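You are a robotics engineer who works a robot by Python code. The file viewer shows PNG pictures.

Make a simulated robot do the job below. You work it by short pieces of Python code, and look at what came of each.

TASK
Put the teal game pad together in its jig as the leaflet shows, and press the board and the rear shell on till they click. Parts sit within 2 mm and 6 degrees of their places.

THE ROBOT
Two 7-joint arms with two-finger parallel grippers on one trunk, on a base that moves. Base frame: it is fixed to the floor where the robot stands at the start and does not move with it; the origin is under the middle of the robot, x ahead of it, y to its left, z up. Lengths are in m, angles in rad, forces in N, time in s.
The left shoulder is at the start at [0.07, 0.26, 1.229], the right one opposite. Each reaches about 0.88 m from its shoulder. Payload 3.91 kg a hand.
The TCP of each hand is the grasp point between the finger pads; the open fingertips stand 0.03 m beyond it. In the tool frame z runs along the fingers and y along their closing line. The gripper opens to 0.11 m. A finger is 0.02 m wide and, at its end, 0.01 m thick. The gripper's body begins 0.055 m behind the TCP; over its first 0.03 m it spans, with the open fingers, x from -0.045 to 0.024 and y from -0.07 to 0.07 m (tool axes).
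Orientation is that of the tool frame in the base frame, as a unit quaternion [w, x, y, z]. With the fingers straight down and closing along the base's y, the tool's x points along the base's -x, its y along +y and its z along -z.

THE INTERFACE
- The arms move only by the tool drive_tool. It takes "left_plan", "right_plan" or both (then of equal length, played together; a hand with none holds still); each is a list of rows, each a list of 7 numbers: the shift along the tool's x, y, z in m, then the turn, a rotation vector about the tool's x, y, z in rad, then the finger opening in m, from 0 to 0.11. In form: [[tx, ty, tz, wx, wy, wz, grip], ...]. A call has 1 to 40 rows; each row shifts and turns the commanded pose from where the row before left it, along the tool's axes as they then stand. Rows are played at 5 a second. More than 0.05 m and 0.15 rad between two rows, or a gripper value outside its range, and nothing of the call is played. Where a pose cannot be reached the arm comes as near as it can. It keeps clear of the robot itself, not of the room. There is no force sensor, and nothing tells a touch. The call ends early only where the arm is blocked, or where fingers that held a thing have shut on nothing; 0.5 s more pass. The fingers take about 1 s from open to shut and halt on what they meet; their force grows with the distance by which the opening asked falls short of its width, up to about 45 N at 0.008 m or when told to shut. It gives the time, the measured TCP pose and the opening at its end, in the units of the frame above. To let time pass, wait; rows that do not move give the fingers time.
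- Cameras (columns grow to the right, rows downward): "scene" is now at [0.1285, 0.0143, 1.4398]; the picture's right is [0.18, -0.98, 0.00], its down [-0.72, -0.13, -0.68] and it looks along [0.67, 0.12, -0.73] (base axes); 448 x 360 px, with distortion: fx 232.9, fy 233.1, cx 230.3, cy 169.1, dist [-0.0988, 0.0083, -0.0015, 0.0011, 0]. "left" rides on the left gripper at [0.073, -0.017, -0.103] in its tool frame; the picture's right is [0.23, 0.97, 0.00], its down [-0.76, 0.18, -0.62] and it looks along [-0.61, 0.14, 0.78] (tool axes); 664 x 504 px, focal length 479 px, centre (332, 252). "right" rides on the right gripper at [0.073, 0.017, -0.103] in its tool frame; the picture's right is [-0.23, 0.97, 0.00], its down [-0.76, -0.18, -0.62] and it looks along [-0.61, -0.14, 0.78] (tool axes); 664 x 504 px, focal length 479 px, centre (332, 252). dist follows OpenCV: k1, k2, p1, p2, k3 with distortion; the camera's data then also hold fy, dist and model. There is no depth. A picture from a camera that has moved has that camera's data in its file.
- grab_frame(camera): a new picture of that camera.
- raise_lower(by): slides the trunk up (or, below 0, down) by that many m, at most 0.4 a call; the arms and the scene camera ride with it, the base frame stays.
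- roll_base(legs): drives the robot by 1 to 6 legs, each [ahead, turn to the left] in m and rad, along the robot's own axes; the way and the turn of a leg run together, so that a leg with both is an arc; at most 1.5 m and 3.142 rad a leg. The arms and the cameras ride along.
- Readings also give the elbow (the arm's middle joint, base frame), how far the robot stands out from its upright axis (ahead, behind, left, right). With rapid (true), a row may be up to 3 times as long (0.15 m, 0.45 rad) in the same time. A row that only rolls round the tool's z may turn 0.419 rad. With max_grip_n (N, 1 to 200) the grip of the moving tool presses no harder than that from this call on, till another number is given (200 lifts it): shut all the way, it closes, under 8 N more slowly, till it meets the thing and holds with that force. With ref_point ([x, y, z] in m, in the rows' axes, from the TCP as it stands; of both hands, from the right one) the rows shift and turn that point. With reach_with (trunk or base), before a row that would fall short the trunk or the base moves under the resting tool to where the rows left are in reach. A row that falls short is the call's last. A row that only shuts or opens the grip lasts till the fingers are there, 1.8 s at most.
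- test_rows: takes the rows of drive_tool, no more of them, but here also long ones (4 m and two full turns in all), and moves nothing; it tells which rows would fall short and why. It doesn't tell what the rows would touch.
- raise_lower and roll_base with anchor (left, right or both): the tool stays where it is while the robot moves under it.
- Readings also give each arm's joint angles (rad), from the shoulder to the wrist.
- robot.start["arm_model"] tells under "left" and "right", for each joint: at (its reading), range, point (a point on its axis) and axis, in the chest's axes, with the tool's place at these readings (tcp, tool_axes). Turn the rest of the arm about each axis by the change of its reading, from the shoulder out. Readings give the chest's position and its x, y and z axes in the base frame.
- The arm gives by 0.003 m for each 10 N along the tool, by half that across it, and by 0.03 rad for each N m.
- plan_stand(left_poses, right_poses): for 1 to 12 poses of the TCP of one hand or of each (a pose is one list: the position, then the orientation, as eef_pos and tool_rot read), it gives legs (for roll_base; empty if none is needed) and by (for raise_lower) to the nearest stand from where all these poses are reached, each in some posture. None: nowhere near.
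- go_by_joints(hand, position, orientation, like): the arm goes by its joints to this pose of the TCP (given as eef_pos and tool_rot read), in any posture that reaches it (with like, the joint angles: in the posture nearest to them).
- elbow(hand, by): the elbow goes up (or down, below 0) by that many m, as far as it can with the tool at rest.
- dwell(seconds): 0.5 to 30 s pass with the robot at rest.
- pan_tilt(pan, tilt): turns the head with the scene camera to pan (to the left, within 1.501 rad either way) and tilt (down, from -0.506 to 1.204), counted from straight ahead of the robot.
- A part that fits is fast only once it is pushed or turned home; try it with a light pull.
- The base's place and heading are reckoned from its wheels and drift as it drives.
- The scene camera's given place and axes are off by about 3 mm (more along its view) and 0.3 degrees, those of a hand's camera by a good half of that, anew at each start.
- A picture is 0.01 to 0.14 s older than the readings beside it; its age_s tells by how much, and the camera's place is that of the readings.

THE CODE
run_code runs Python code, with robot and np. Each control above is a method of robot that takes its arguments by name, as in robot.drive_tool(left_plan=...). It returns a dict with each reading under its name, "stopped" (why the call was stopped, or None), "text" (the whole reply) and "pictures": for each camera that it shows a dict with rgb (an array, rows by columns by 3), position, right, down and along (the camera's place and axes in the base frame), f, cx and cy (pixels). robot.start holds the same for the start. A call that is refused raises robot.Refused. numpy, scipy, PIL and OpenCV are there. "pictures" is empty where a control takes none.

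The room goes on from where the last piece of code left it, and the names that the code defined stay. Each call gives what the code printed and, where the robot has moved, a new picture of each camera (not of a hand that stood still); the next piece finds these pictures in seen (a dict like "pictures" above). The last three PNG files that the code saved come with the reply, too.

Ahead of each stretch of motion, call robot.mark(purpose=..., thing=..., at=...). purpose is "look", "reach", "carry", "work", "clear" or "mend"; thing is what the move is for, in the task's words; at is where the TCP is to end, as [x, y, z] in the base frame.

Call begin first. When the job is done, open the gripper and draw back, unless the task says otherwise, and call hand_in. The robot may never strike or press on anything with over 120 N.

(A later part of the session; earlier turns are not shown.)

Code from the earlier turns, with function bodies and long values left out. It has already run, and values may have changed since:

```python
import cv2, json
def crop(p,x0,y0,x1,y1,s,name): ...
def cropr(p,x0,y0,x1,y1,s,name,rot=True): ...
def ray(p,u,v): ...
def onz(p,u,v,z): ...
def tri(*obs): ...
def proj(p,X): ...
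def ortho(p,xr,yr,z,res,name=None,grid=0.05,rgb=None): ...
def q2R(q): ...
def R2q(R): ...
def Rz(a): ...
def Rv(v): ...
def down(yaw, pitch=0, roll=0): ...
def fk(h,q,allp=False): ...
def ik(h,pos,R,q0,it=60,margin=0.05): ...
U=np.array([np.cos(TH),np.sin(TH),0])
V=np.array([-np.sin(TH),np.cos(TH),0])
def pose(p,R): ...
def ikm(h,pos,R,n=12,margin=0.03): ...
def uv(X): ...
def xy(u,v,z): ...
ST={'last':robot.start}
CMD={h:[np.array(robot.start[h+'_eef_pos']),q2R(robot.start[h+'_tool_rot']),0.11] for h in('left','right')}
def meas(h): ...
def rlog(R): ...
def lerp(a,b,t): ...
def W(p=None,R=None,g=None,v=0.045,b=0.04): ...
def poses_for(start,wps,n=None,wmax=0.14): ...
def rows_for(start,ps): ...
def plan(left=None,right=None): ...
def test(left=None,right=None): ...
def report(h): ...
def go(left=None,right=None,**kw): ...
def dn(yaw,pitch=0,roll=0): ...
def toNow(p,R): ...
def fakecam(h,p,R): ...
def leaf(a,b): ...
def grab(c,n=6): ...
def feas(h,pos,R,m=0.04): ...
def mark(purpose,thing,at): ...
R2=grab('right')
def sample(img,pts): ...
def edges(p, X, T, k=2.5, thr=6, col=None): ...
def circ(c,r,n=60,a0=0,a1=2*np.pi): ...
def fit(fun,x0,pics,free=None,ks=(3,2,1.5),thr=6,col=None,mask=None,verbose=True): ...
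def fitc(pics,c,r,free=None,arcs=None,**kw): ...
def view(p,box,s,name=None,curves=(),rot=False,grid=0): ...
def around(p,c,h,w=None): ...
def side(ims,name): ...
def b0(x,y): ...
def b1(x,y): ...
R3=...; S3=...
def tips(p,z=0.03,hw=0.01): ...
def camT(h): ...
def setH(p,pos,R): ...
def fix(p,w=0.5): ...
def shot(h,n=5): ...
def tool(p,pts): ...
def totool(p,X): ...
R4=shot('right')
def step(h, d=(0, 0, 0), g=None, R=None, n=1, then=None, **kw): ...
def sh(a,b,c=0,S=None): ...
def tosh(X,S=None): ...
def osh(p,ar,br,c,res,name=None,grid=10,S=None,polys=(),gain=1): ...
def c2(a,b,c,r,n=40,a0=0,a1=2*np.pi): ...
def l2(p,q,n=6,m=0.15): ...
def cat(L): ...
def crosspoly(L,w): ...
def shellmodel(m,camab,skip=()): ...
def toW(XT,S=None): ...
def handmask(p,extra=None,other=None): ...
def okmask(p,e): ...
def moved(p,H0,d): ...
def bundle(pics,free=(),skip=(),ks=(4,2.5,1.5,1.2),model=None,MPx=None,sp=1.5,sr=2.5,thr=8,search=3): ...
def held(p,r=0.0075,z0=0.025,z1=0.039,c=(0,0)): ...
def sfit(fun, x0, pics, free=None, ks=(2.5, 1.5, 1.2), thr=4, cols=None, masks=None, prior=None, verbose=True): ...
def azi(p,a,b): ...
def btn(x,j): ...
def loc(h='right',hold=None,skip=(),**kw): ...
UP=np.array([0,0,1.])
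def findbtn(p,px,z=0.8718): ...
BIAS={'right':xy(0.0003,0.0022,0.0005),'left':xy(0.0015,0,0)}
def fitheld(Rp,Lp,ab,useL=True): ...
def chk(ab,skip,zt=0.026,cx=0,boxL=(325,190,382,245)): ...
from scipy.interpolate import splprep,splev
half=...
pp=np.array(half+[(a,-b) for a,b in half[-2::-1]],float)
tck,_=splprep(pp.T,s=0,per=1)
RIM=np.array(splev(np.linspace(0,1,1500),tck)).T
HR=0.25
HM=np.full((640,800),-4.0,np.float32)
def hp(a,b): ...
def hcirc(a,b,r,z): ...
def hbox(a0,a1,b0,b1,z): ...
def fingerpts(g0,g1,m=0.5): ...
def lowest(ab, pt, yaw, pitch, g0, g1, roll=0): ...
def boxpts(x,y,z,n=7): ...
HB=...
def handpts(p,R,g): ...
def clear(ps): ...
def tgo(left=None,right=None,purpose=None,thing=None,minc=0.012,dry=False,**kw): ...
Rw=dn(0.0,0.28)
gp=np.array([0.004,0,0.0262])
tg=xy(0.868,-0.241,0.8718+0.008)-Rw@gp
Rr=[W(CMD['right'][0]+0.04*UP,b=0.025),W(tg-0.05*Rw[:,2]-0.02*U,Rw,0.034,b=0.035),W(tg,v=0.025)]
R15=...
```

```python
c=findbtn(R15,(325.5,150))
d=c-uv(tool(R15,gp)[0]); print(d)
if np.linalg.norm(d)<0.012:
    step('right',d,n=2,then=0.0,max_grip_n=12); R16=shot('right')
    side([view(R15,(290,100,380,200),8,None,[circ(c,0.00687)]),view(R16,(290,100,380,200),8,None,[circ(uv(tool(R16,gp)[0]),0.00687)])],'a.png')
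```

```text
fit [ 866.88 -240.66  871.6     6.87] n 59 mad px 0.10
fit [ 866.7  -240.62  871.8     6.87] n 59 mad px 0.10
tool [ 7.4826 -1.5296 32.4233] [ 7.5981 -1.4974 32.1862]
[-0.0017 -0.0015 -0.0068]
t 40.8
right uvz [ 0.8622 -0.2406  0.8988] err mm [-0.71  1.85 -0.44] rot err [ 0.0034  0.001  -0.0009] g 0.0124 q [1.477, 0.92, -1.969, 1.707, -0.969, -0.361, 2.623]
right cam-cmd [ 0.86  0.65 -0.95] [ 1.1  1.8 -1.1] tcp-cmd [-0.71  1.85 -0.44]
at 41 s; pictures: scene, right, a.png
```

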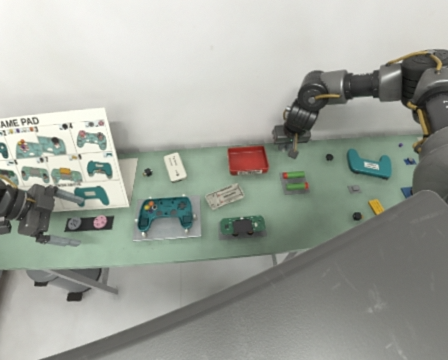

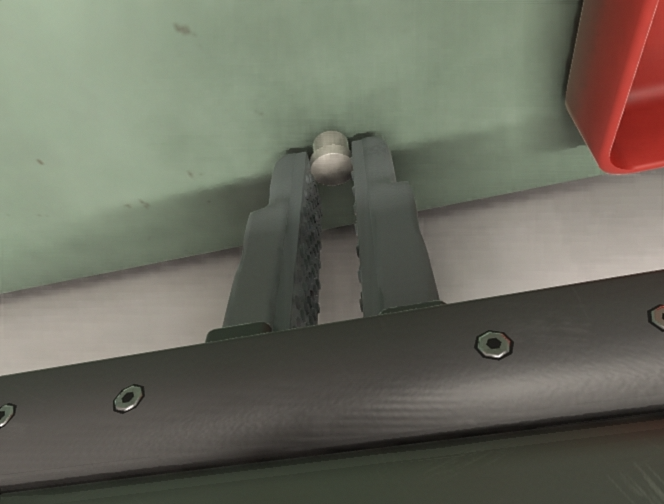

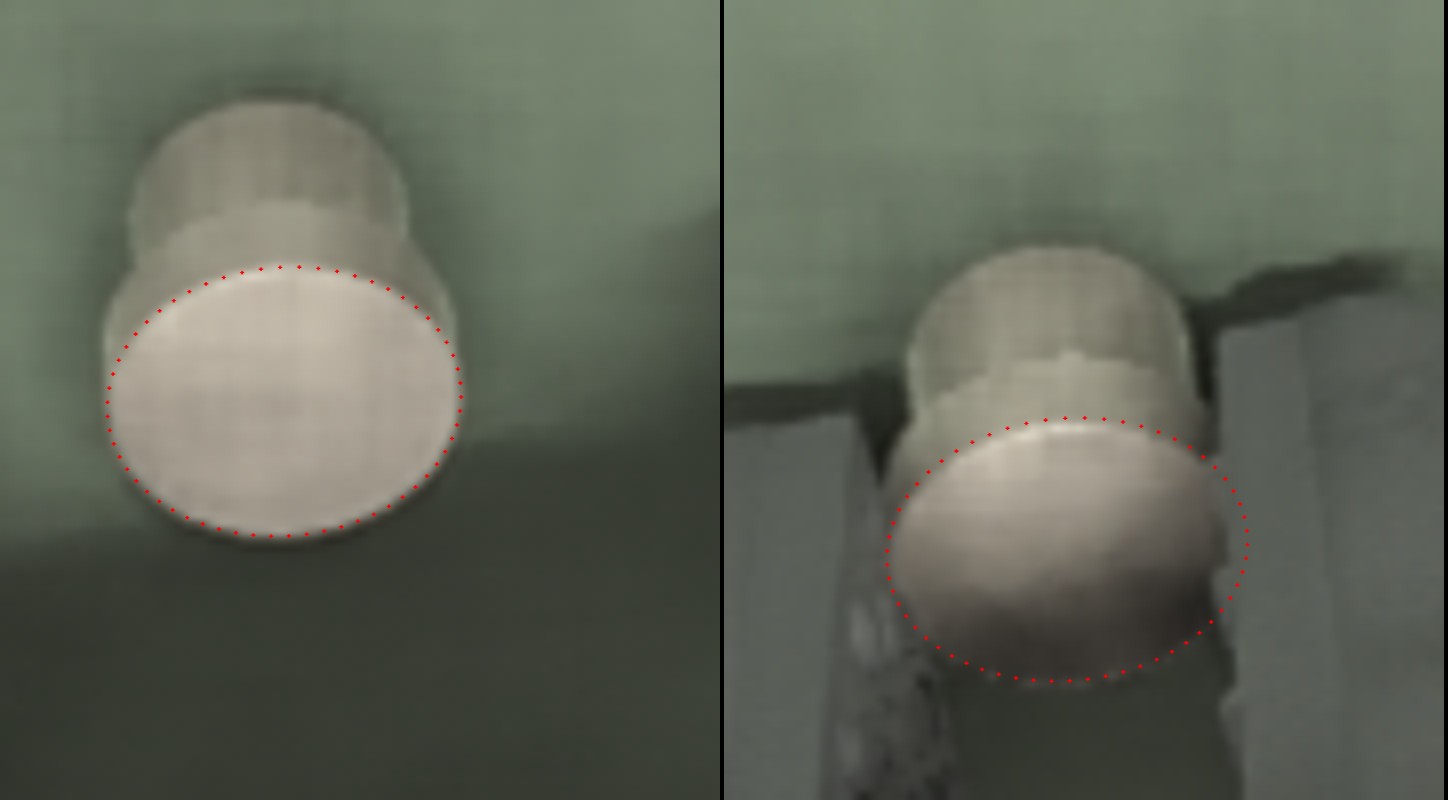

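```python
print([round(lowest((a,35+b),np.array([4,0,26.2]),np.radians(155),0.28,13,17.5),1) for a in(-1.5,1.5) for b in(-1.5,1.5)])
Rw2=dn(np.radians(155),0.28)
tg=sh(0,35,18.5)-BIAS['right']-Rw2@gp
Rr=[W(CMD['right'][0]+0.055*UP-0.03*U,b=0.03,v=0.035),W(xy(0.76,-0.07,0.97),dn(0.8,0.28),b=0.15),W(tg+0.035*UP,Rw2,b=0.025),W(tg,v=0.02)]
if tgo(None,Rr,'carry','white button'):
    R17,L17,x=chk((0,35),('yel','ora'),0.0262,0.004,(310,190,372,245))
```

```text
[9.1, 9.1, 9.1, 9.1]
right wall 0.027 leaflet 0.036 other leaflet 0.453 table 0.020
t 46.3 rows 24
right uvz [0.669  0.1891 0.9294] err mm [-0.35  1.69 -0.59] rot err [ 0.0004 -0.0036 -0.0046] g 0.0124 q [1.581, -0.101, -2.051, 1.333, -0.929, 0.337, 0.682]
right cam-cmd [-0.66  0.95  0.66] [ 0.7 -5.8 -1.8] tcp-cmd [-0.35  1.69 -0.59]
right d [ 1.42  0.56 -0.48] [ 2.  -0.3  4.4] n 196 tip in shell [-3.66 36.84 14.99]
med 0.36 {}
left cam-cmd [ 0.14 -0.26  0.23] [-1.8 -0.5  2.2] tcp-cmd [ 1.44 -0.39  1.75]
left d [ 0.8  0.5 -1.3] [-2.2 -0.   2.4] n 261 tip in shell [-63.11 207.92  68.83]
med 0.44 {}
fit [ 0.05 35.2  17.02  0.21 35.17] n [68] mad 0.10
at 46 s; pictures: scene, right, a.png
```

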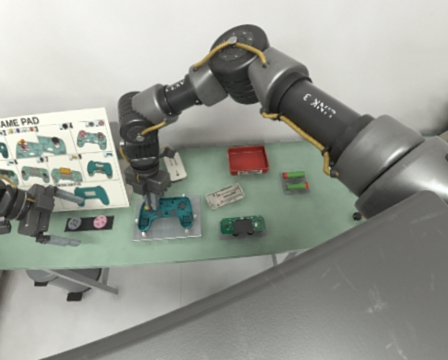

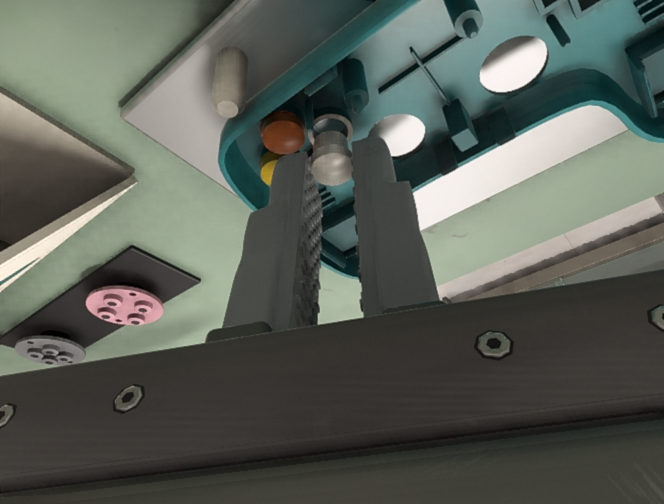

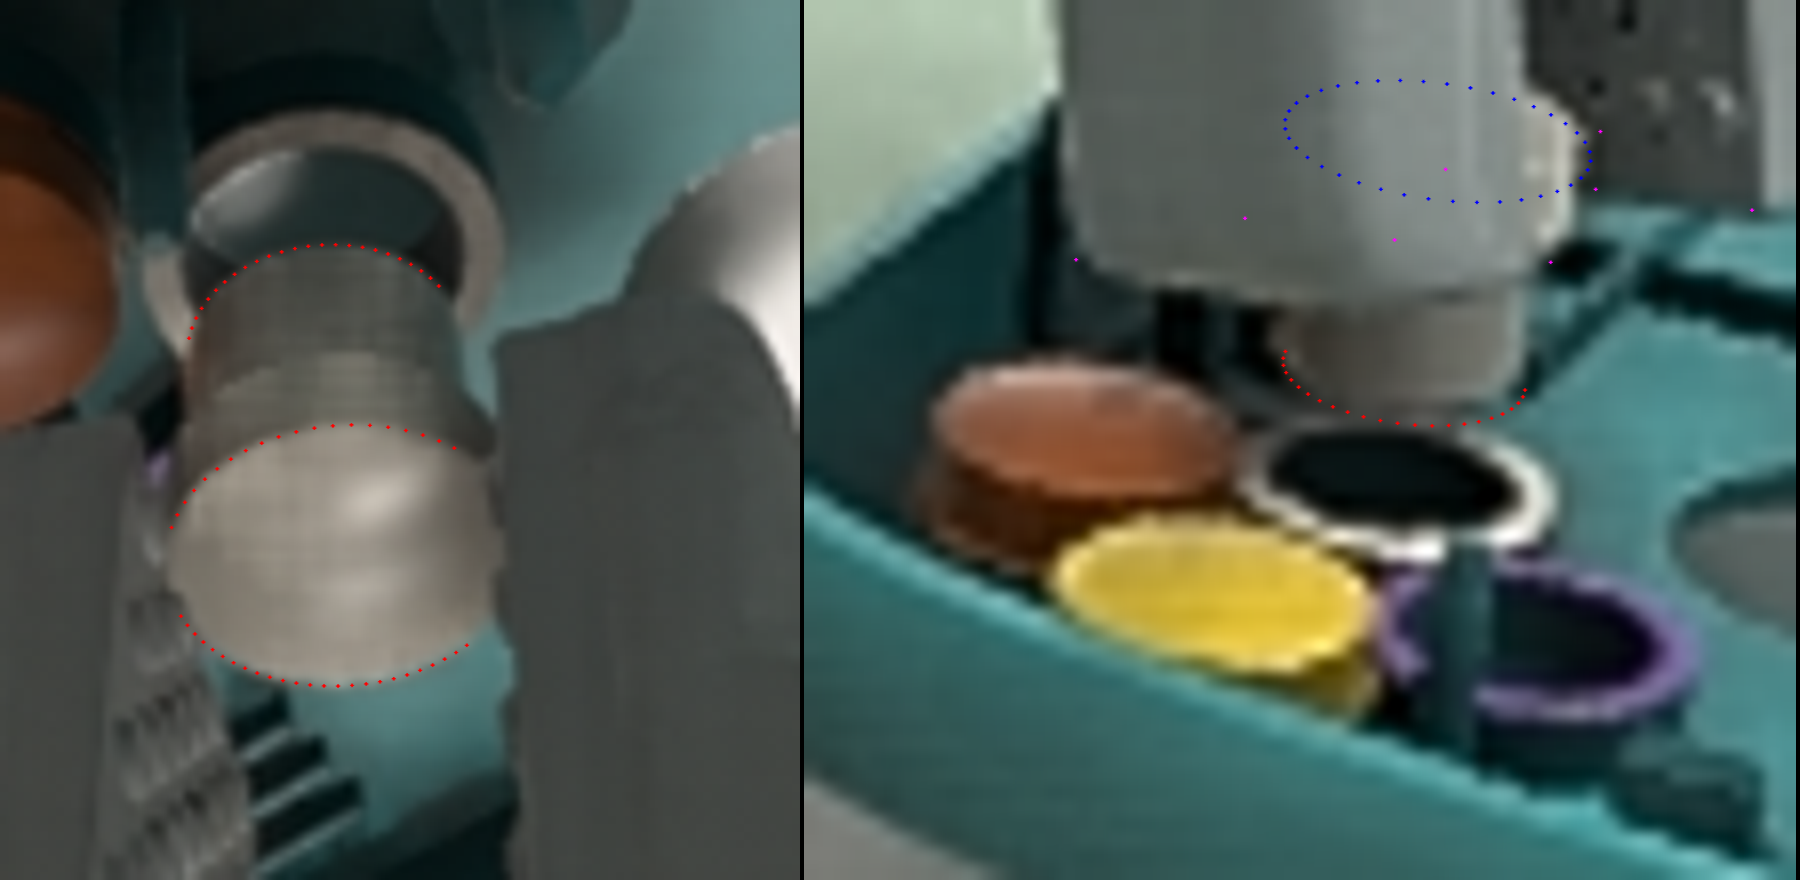

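```python
step('right',(-0.0006,0.0002,-0.0056),n=2)
R18,L18,x=chk((0,35),('yel','ora'),0.0262,0.004,(310,190,372,245)); print(tosh(tool(R18,gp)[0]))
```

```text
t 47.0
right uvz [0.67   0.1892 0.9236] err mm [ 1.29  1.56 -0.79] rot err [-0.0016 -0.0032 -0.0041] g 0.0124 q [1.571, -0.106, -2.056, 1.319, -0.925, 0.333, 0.677]
right cam-cmd [0.9  1.55 1.2 ] [-0.8 -4.3 -3.3] tcp-cmd [ 1.29  1.56 -0.79]
right d [0.39 0.74 0.11] [ 3.1 -0.6  4.7] n 185 tip in shell [-3.7  37.43 10.14]
med 0.36 {}
left cam-cmd [ 0.22 -0.37  0.3 ] [-1.7 -0.5  2.2] tcp-cmd [ 1.52 -0.51  1.75]
left d [ 0.77  0.8  -1.14] [-2.7  0.3  2. ] n 201 tip in shell [-63.08 208.09  69.03]
med 0.36 {}
fit [-0.04 35.85 12.06 -0.03 35.77] n [65] mad 0.15
[ 0.7075 35.3298 12.7049]
at 47 s; pictures: scene, right, a.png
```

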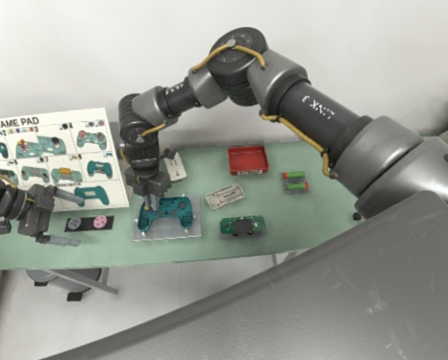

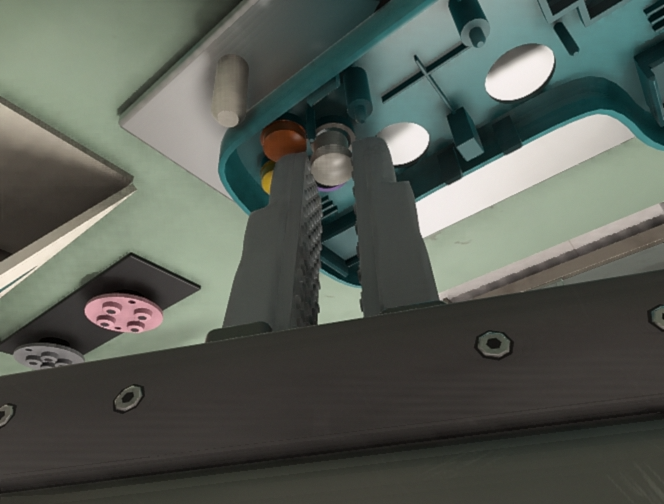

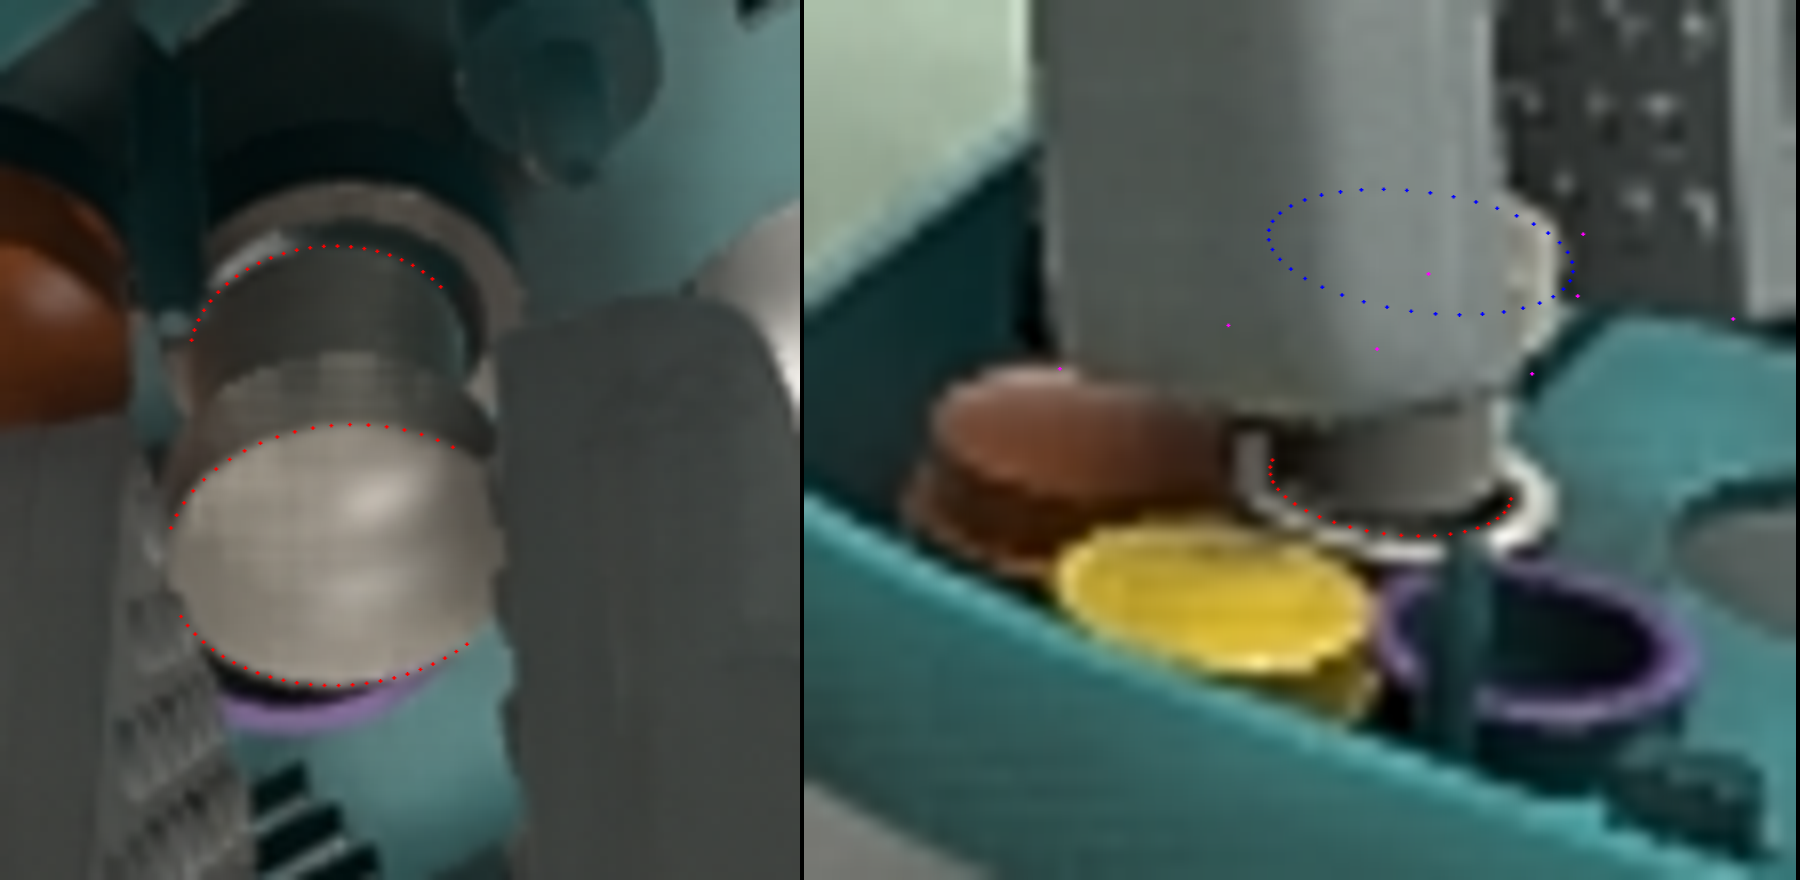

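```python
def steps(h,L,**kw):
    # L: list of (du,dv,dz in mm[, grip[, yaw change]]) rows
    s=tuple(CMD[h]); ps=[]; c=s
    for x in L:
        c=(c[0]+xy(*(np.array(x[:3],float)/1000)),c[1] if len(x)<5 else Rz(x[4])@c[1],c[2] if len(x)<4 or x[3] is None else x[3]); ps.append(c)
    r=robot.drive_tool(**{h+'_plan':rows_for(s,ps)},**kw); ST['last']=r; CMD[h]=list(ps[-1])
    if r['stopped']: print('STOPPED',r['stopped'],r['text'])
    print('t',r['t']); report(h); return r
steps('right',[(-0.7,-0.4,-0.6),(0,0,-1.0),(0,0,-0.9),(0,0,0),(0,0,0,0.0175)])
R19=loc('right',held,skip=('yel','ora','whi')); L19=shot('left'); setH(L19,*L18['H'])
side([view(R19,(290,100,390,210),8,None,[toW(c2(0,35,3.6,6.87))]),view(L19,(310,190,372,245),16,None,[toW(c2(0,35,3.6,6.87))],rot=True)],'a.png')
print('leaflet 2 side',uv(onz(S3,427,124.3,0.8595)),uv(onz(S3,447,151,0.8595)),'purple',uv(onz(S3,410.3,131.4,0.866)),'white',uv(onz(S3,286.7,134.8,0.869)),'rear',uv(onz(S3,399,167,0.865)),uv(onz(R2,267,262,0.865)))
```

```text
t 48.2
right uvz [0.668  0.1896 0.9215] err mm [ 0.02  2.3  -0.39] rot err [-0.0016 -0.0032 -0.0041] g 0.0174 q [1.566, -0.106, -2.058, 1.319, -0.925, 0.33, 0.675]
right cam-cmd [1.33 1.81 0.75] [-2.8 -3.5 -3. ] tcp-cmd [ 0.02  2.3  -0.39]
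right d [ 0.44  0.41 -0.12] [ 3.  -1.5  3.8] n 156 tip in shell [-4.76 37.2   7.38]
med 0.34 {}
left cam-cmd [ 0.22 -0.38  0.32] [-1.8 -0.5  2.2] tcp-cmd [ 1.42 -0.48  1.75]
leaflet 2 side [ 0.898  -0.8054  0.8595] [ 0.765  -0.8049  0.8595] purple [ 0.8594 -0.7003  0.866 ] white [ 0.8706 -0.2365  0.869 ] rear [ 0.7115 -0.5698  0.865 ] [ 0.7115 -0.5844  0.865 ]
at 48 s; pictures: scene, right, a.png
```

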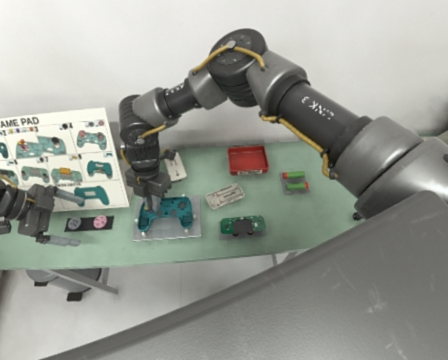

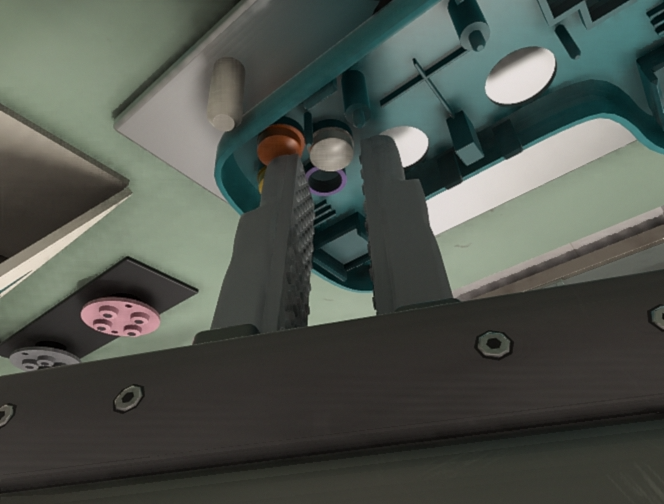

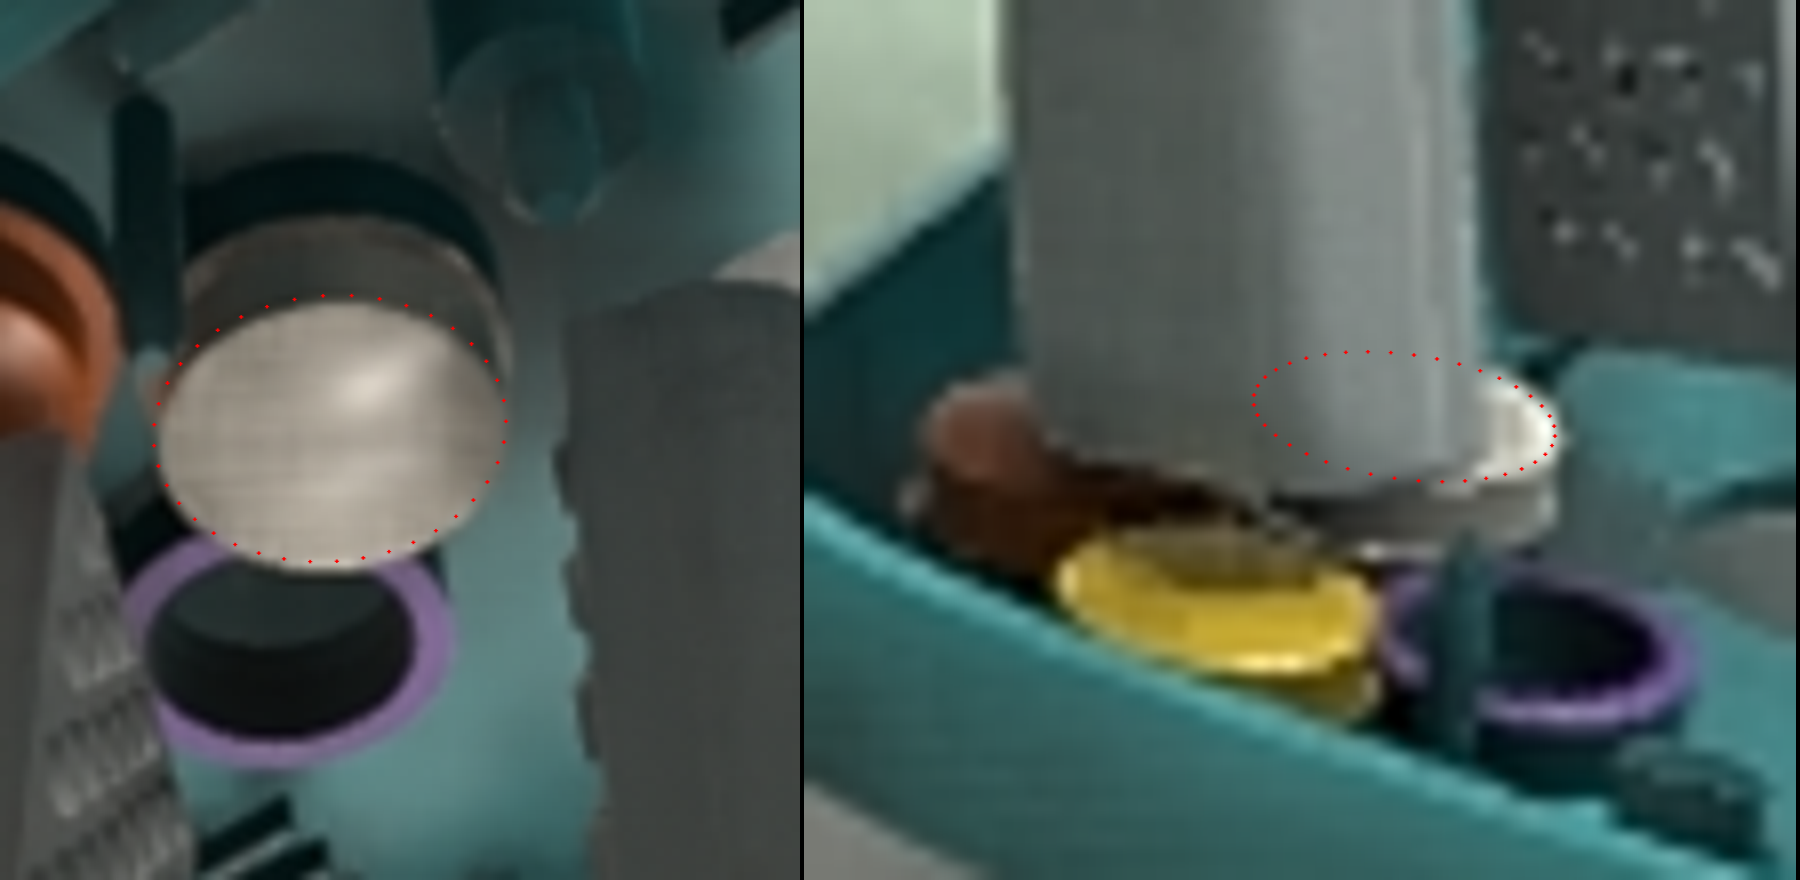

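```python
def clear(ps):
    w=l=l2_=t=9
    for p,R,g in ps:
        X=handpts(p,R,g); u=X@U;v=X@V;z=X[:,2]
        w=min(w,(0.912-u).min()); t=min(t,z.min()-0.8595)
        front=-(u-0.682)*0.855+(z-0.86)*0.518
        l=min(l,np.maximum(np.maximum(front,0.275-v),z-1.135).min()); l2_=min(l2_,np.maximum(np.maximum(front,v+0.805),z-1.135).min())
    return 'wall %.3f leaflet %.3f other leaflet %.3f table %.3f'%(w,l,l2_,t),min(w,l,l2_)
hcirc(0,35,7,3.7)
print([(int(d),round(lowest((-11,46),np.array([4,0,26.2]),np.radians(d),0.35,13,17.5),1)) for d in range(50,131,10)])
Rp=dn(0.0,0.35)
tg=xy(0.859,-0.710,0.8718+0.014)-Rp@gp
Rr=[W(CMD['right'][0]+0.045*UP,b=0.022),W(tg-0.045*Rp[:,2]-0.02*U,Rp,0.04,b=0.03),W(tg,v=0.025)]
if tgo(None,Rr,'reach','purple button'):
    R20=shot('right')
```

```text
[(50, 10.6), (60, 10.3), (70, 9.5), (80, 9.5), (90, 9.5), (100, 9.5), (110, 9.5), (120, 10.1), (130, 10.6)]
right wall 0.035 leaflet 0.036 other leaflet 0.025 table 0.021
t 53.7 rows 25
right uvz [ 0.8537 -0.7093  0.9097] err mm [-0.09  0.73 -2.08] rot err [-0.0004  0.0042  0.0017] g 0.0396 q [1.319, 1.328, -2.155, 0.698, -0.506, 0.55, 1.682]
right cam-cmd [-1.25  0.12 -1.14] [-1.2  4.4 -0.8] tcp-cmd [-0.09  0.73 -2.08]
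at 54 s; pictures: scene, right
```

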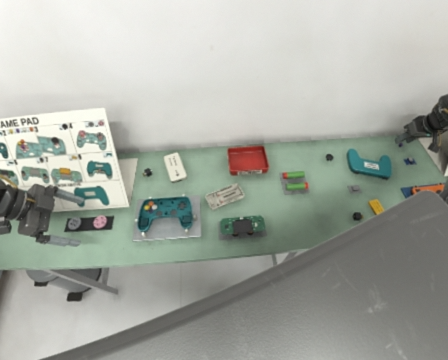

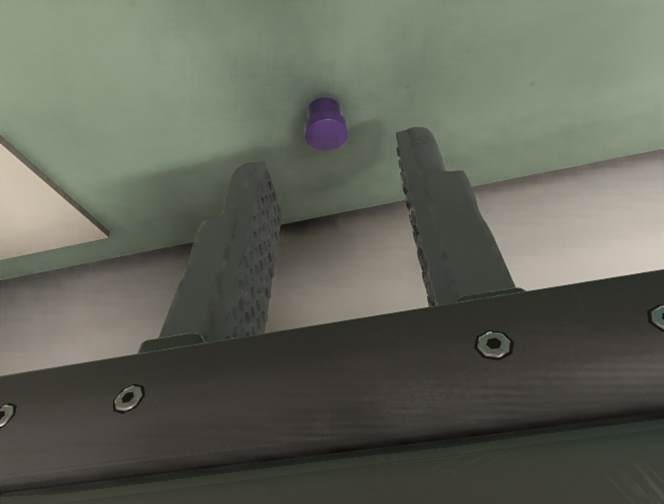

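```python
c=findbtn(R20,(326.3,135.3))
d=c-uv(tool(R20,gp)[0]); print(d)
if np.linalg.norm(d[:2])<0.007 and abs(d[2]+0.0125)<0.002:
    step('right',d,g=0.03,n=3,then=0.0,max_grip_n=12); R21=shot('right')
    side([view(R20,(290,85,380,185),8,None,[circ(c,0.00687)]),view(R21,(290,100,380,200),8,None,[circ(uv(tool(R21,gp)[0]),0.00687)])],'a.png')
```

```text
fit [ 857.64 -710.43  870.12    6.87] n 58 mad px 0.10
fit [ 855.99 -710.16  871.8     6.87] n 58 mad px 0.25
tool [ 9.3028 -0.8222 39.2199] [10.2846 -0.5557 37.0818]
[-0.0014 -0.0007 -0.0132]
t 56.2
right uvz [ 0.8515 -0.7089  0.8973] err mm [-0.86  1.82 -1.28] rot err [-0.0006 -0.0041 -0.0021] g 0.0128 q [1.243, 1.316, -2.128, 0.677, -0.447, 0.562, 1.719]
right cam-cmd [-0.45  1.65  1.7 ] [-2.2 -4.5 -0.7] tcp-cmd [-0.86  1.82 -1.28]
at 56 s; pictures: scene, right, a.png
```

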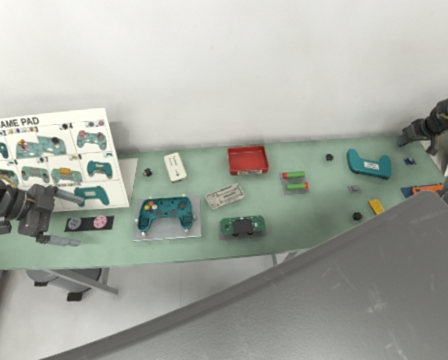

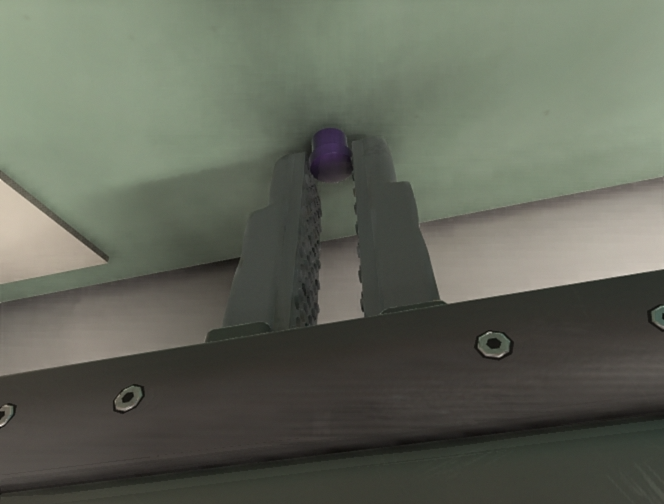

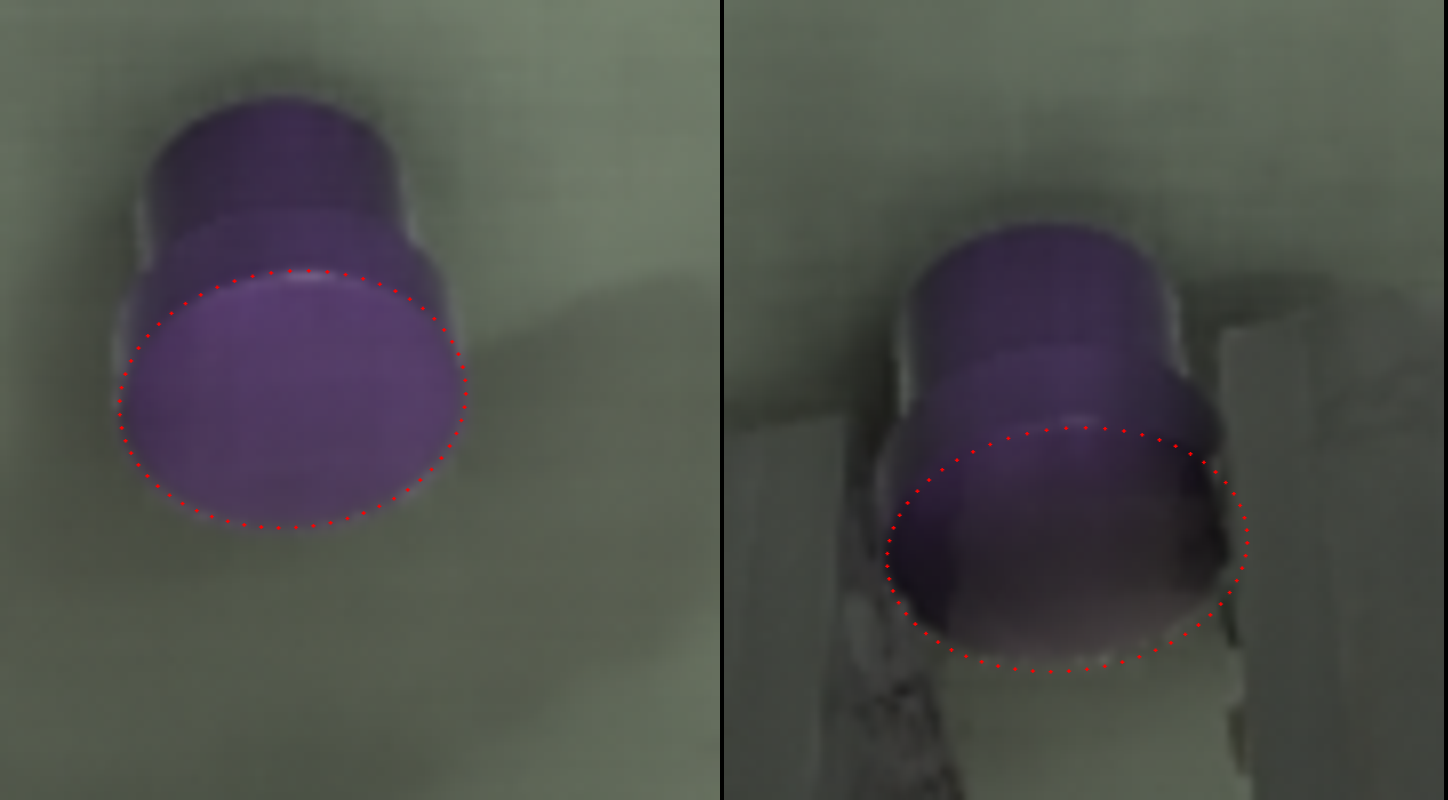

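```python
gp=np.array([0.0045,0,0.0262]); Rp2=dn(np.radians(90),0.354)
tg=sh(-11,46,18.5)-BIAS['right']-Rp2@gp
Rr=[W(CMD['right'][0]+0.06*UP-0.03*U,b=0.03,v=0.035),W(tg+0.035*UP,Rp2,b=0.025),W(tg,v=0.02)]
if tgo(None,Rr,'carry','purple button'):
    R22,L22,x=chk((-11,46),('yel','ora','whi'),0.0262,0.0045,(300,180,362,235)); print(tosh(tool(R22,gp)[0]))
```

```text
right wall 0.042 leaflet 0.057 other leaflet 0.024 table 0.019
t 62.0 rows 26
right uvz [0.6554 0.1968 0.9284] err mm [ 0.27  1.87 -1.44] rot err [ 0.005   0.002  -0.0029] g 0.0127 q [1.518, 0.021, -1.95, 1.655, -0.855, -0.204, 1.895]
right cam-cmd [-0.02  2.22  2.1 ] [ 3.9  3.7 -1. ] tcp-cmd [ 0.27  1.87 -1.44]
right d [ 0.33  0.55 -0.4 ] [ 1.6 -0.3  2.9] n 130 tip in shell [-10.88  52.1   15.99]
med 0.49 {}
left cam-cmd [ 0.24 -0.19  0.01] [-1.8 -0.2  2.1] tcp-cmd [ 1.47 -0.29  1.45]
left d [ 0.77  0.14 -1.63] [-2.4  0.6  2.3] n 154 tip in shell [-63.11 207.63  68.24]
med 0.39 {}
fit [-11.08  45.41  19.16 -10.95  45.48] n [66] mad 0.10
[-10.9132  46.5545  17.9594]
at 62 s; pictures: scene, right, a.png
```

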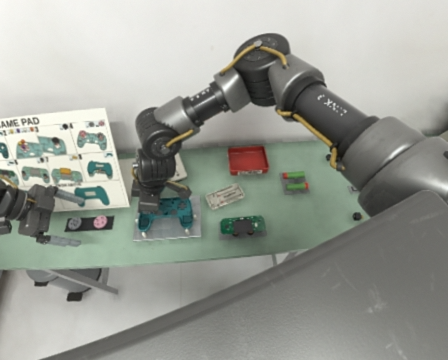

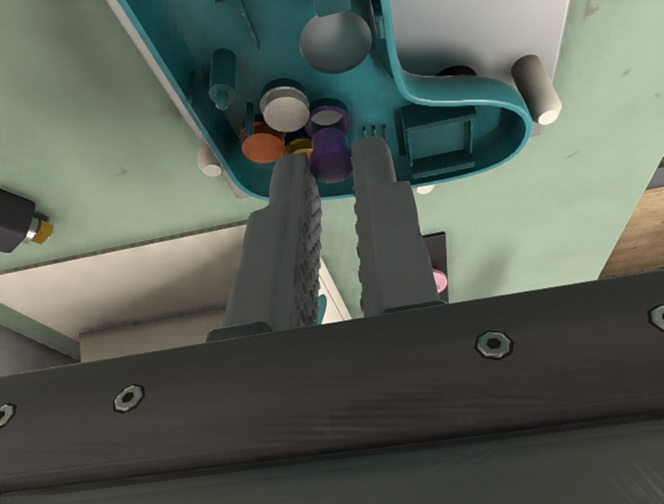

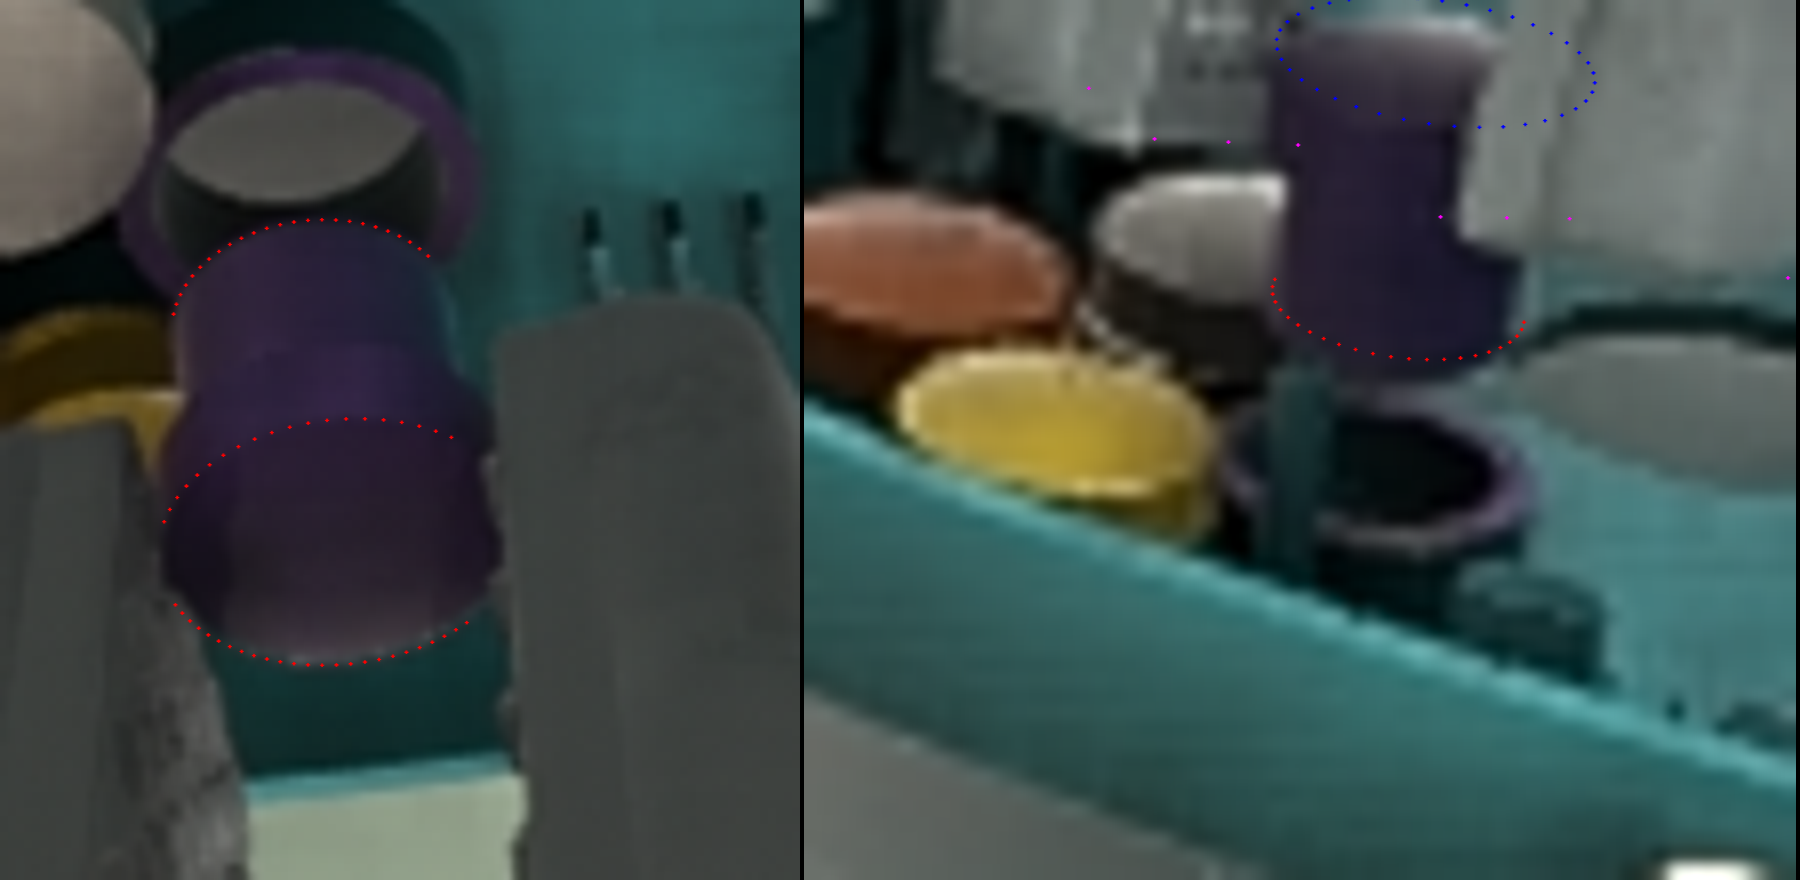

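```python
gp=totool(R22,sh(-11.05,46.1,18.55)); print(gp)
step('right',(-0.0002,-0.0003,-0.0064),n=2)
R23,L23,x=chk((-11,46),('yel','ora','whi'),0.0262,0.0045,(300,180,362,235)); print(tosh(tool(R23,gp)[0]))
```

```text
[0.0047 0.0001 0.0255]
t 62.7
right uvz [0.6544 0.1969 0.9231] err mm [-0.53  2.29 -0.34] rot err [ 0.005   0.002  -0.0029] g 0.0127 q [1.504, 0.023, -1.957, 1.646, -0.848, -0.211, 1.883]
right cam-cmd [1.61 1.68 0.87] [ 3.6  3.5 -3.5] tcp-cmd [-0.53  2.29 -0.34]
right d [0.67 0.21 0.26] [ 1.6 -0.9  2.9] n 116 tip in shell [-10.3   51.4   10.18]
med 0.47 {}
left cam-cmd [ 0.33 -0.39  0.3 ] [-1.7 -0.5  2.3] tcp-cmd [ 1.52 -0.51  1.75]
left d [ 0.83  0.56 -1.33] [-3.   0.7  2.6] n 110 tip in shell [-62.97 207.83  68.85]
med 0.41 {}
fit [-10.42  46.14  11.98 -10.14  46.24] n [64] mad 0.16
[-10.4734  45.3914  12.7445]
at 63 s; pictures: scene, right, a.png
```

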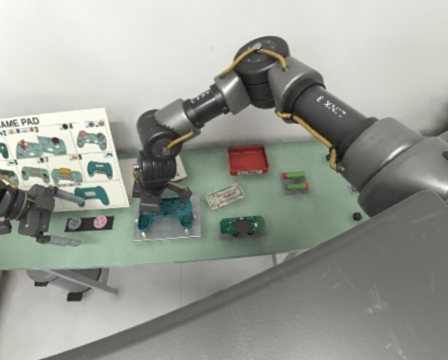

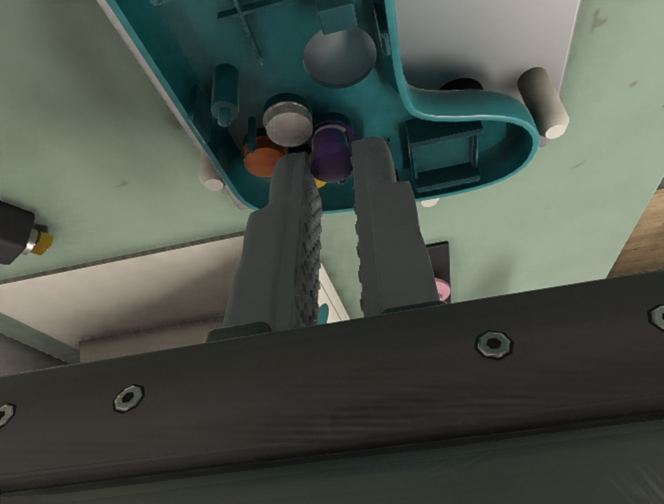

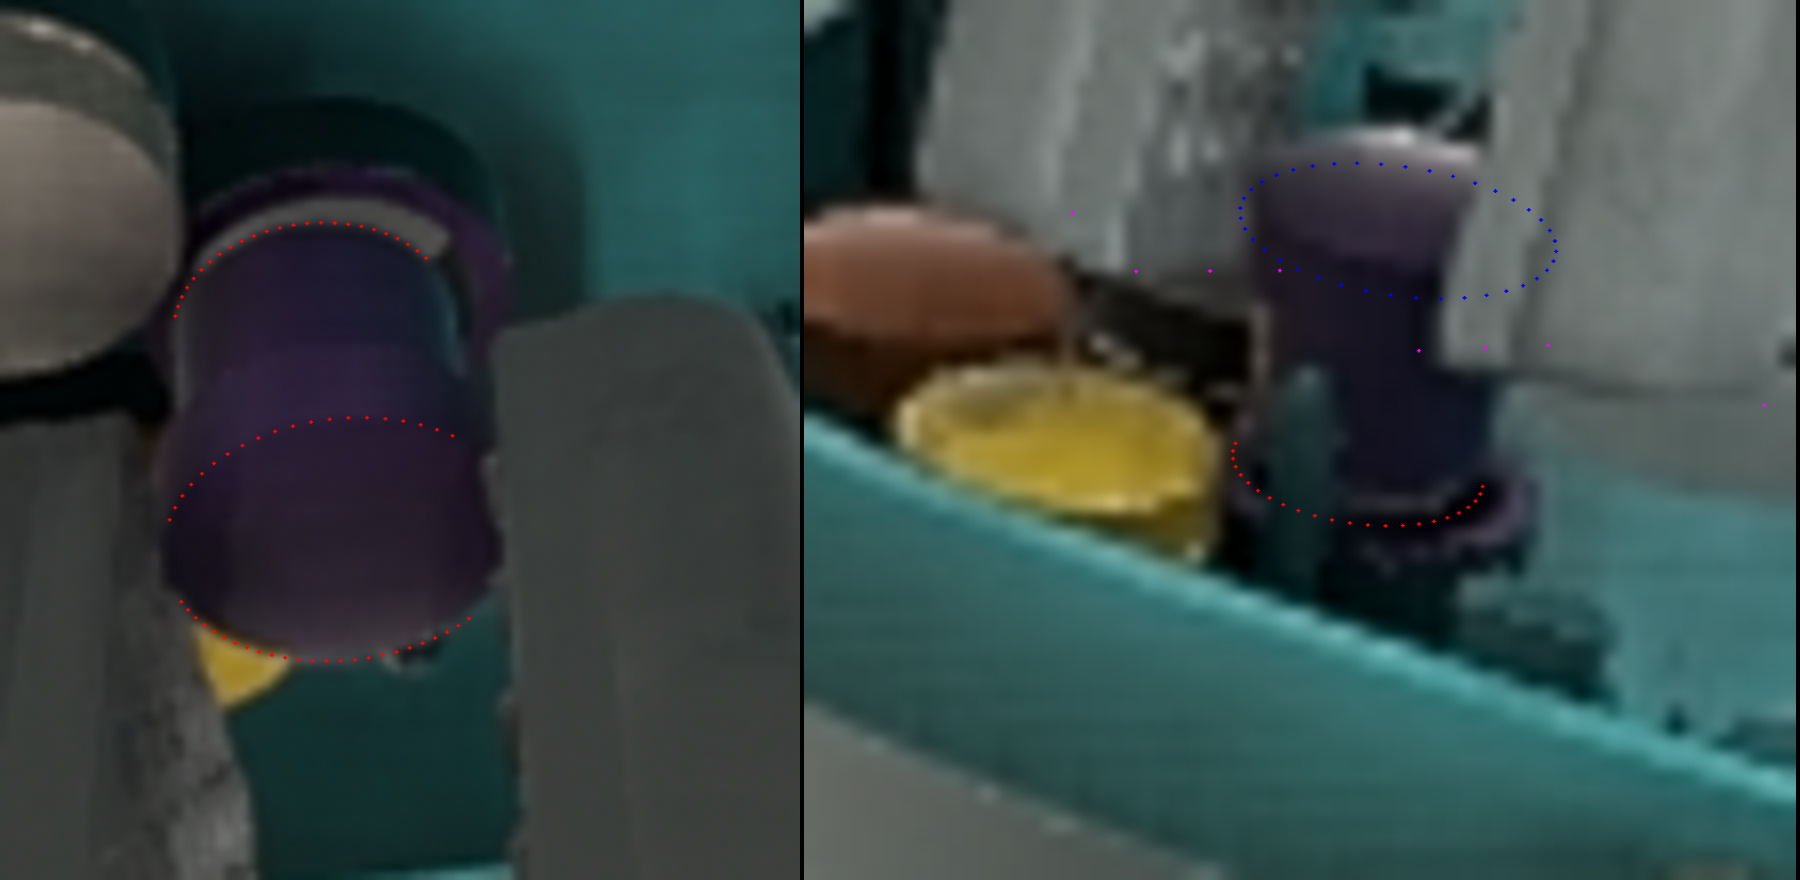

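```python
steps('right',[(-0.5,0.55,-0.6),(0,0,-0.9),(0,0,-0.7),(0,0,0),(0,0,0,0.0175)])
R24=loc('right',held,skip=('yel','ora','whi','pur')); L24=shot('left'); setH(L24,*L23['H'])
side([view(R24,(290,100,390,210),8,None,[toW(c2(-11,46,3.6,6.87))]),view(L24,(300,180,362,235),16,None,[toW(c2(-11,46,3.6,6.87))],rot=True)],'a.png')
# cross key, from the pictures taken on the way to the yellow button
dp=fitc([R3,R4],uv(onz(R3,553.5,128,0.871)),0.0135,arcs=[(0,2*np.pi),(0,2*np.pi)],thr=3)
def gam(p,g=2.0): q=dict(p); q['rgb']=np.clip(255*(p['rgb']/255.)**(1/g),0,255).astype(np.uint8); return q
def amp(p,k=2.5): q=dict(p); q['rgb']=np.clip(p['rgb']*float(k),0,255).astype(np.uint8); return q
side([view(amp(R3),(505,80,600,170),8,None,[circ(dp[:3],dp[3])],grid=10),view(amp(R4),(570,155,664,260),8,None,[circ(dp[:3],dp[3])],grid=10)],'b.png')
```

```text
t 64.0
right uvz [0.6543 0.198  0.9205] err mm [-0.2   2.8  -0.74] rot err [ 0.005   0.002  -0.0029] g 0.0178 q [1.499, 0.019, -1.957, 1.641, -0.846, -0.215, 1.881]
right cam-cmd [0.59 3.25 2.22] [ 3.7  1.4 -1.7] tcp-cmd [-0.2   2.8  -0.74]
right d [ 0.86 -0.66 -0.66] [ 2.3 -0.1  1.8] n 90 tip in shell [-10.93  52.14   7.55]
med 0.34 {}
left cam-cmd [ 0.12 -0.36  0.32] [-1.8 -0.6  2.2] tcp-cmd [ 1.42 -0.48  1.75]
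fit [ 818.17 -399.2   872.68   13.41] n 98 mad px 0.20
at 64 s; pictures: scene, right, a.png, b.png
```

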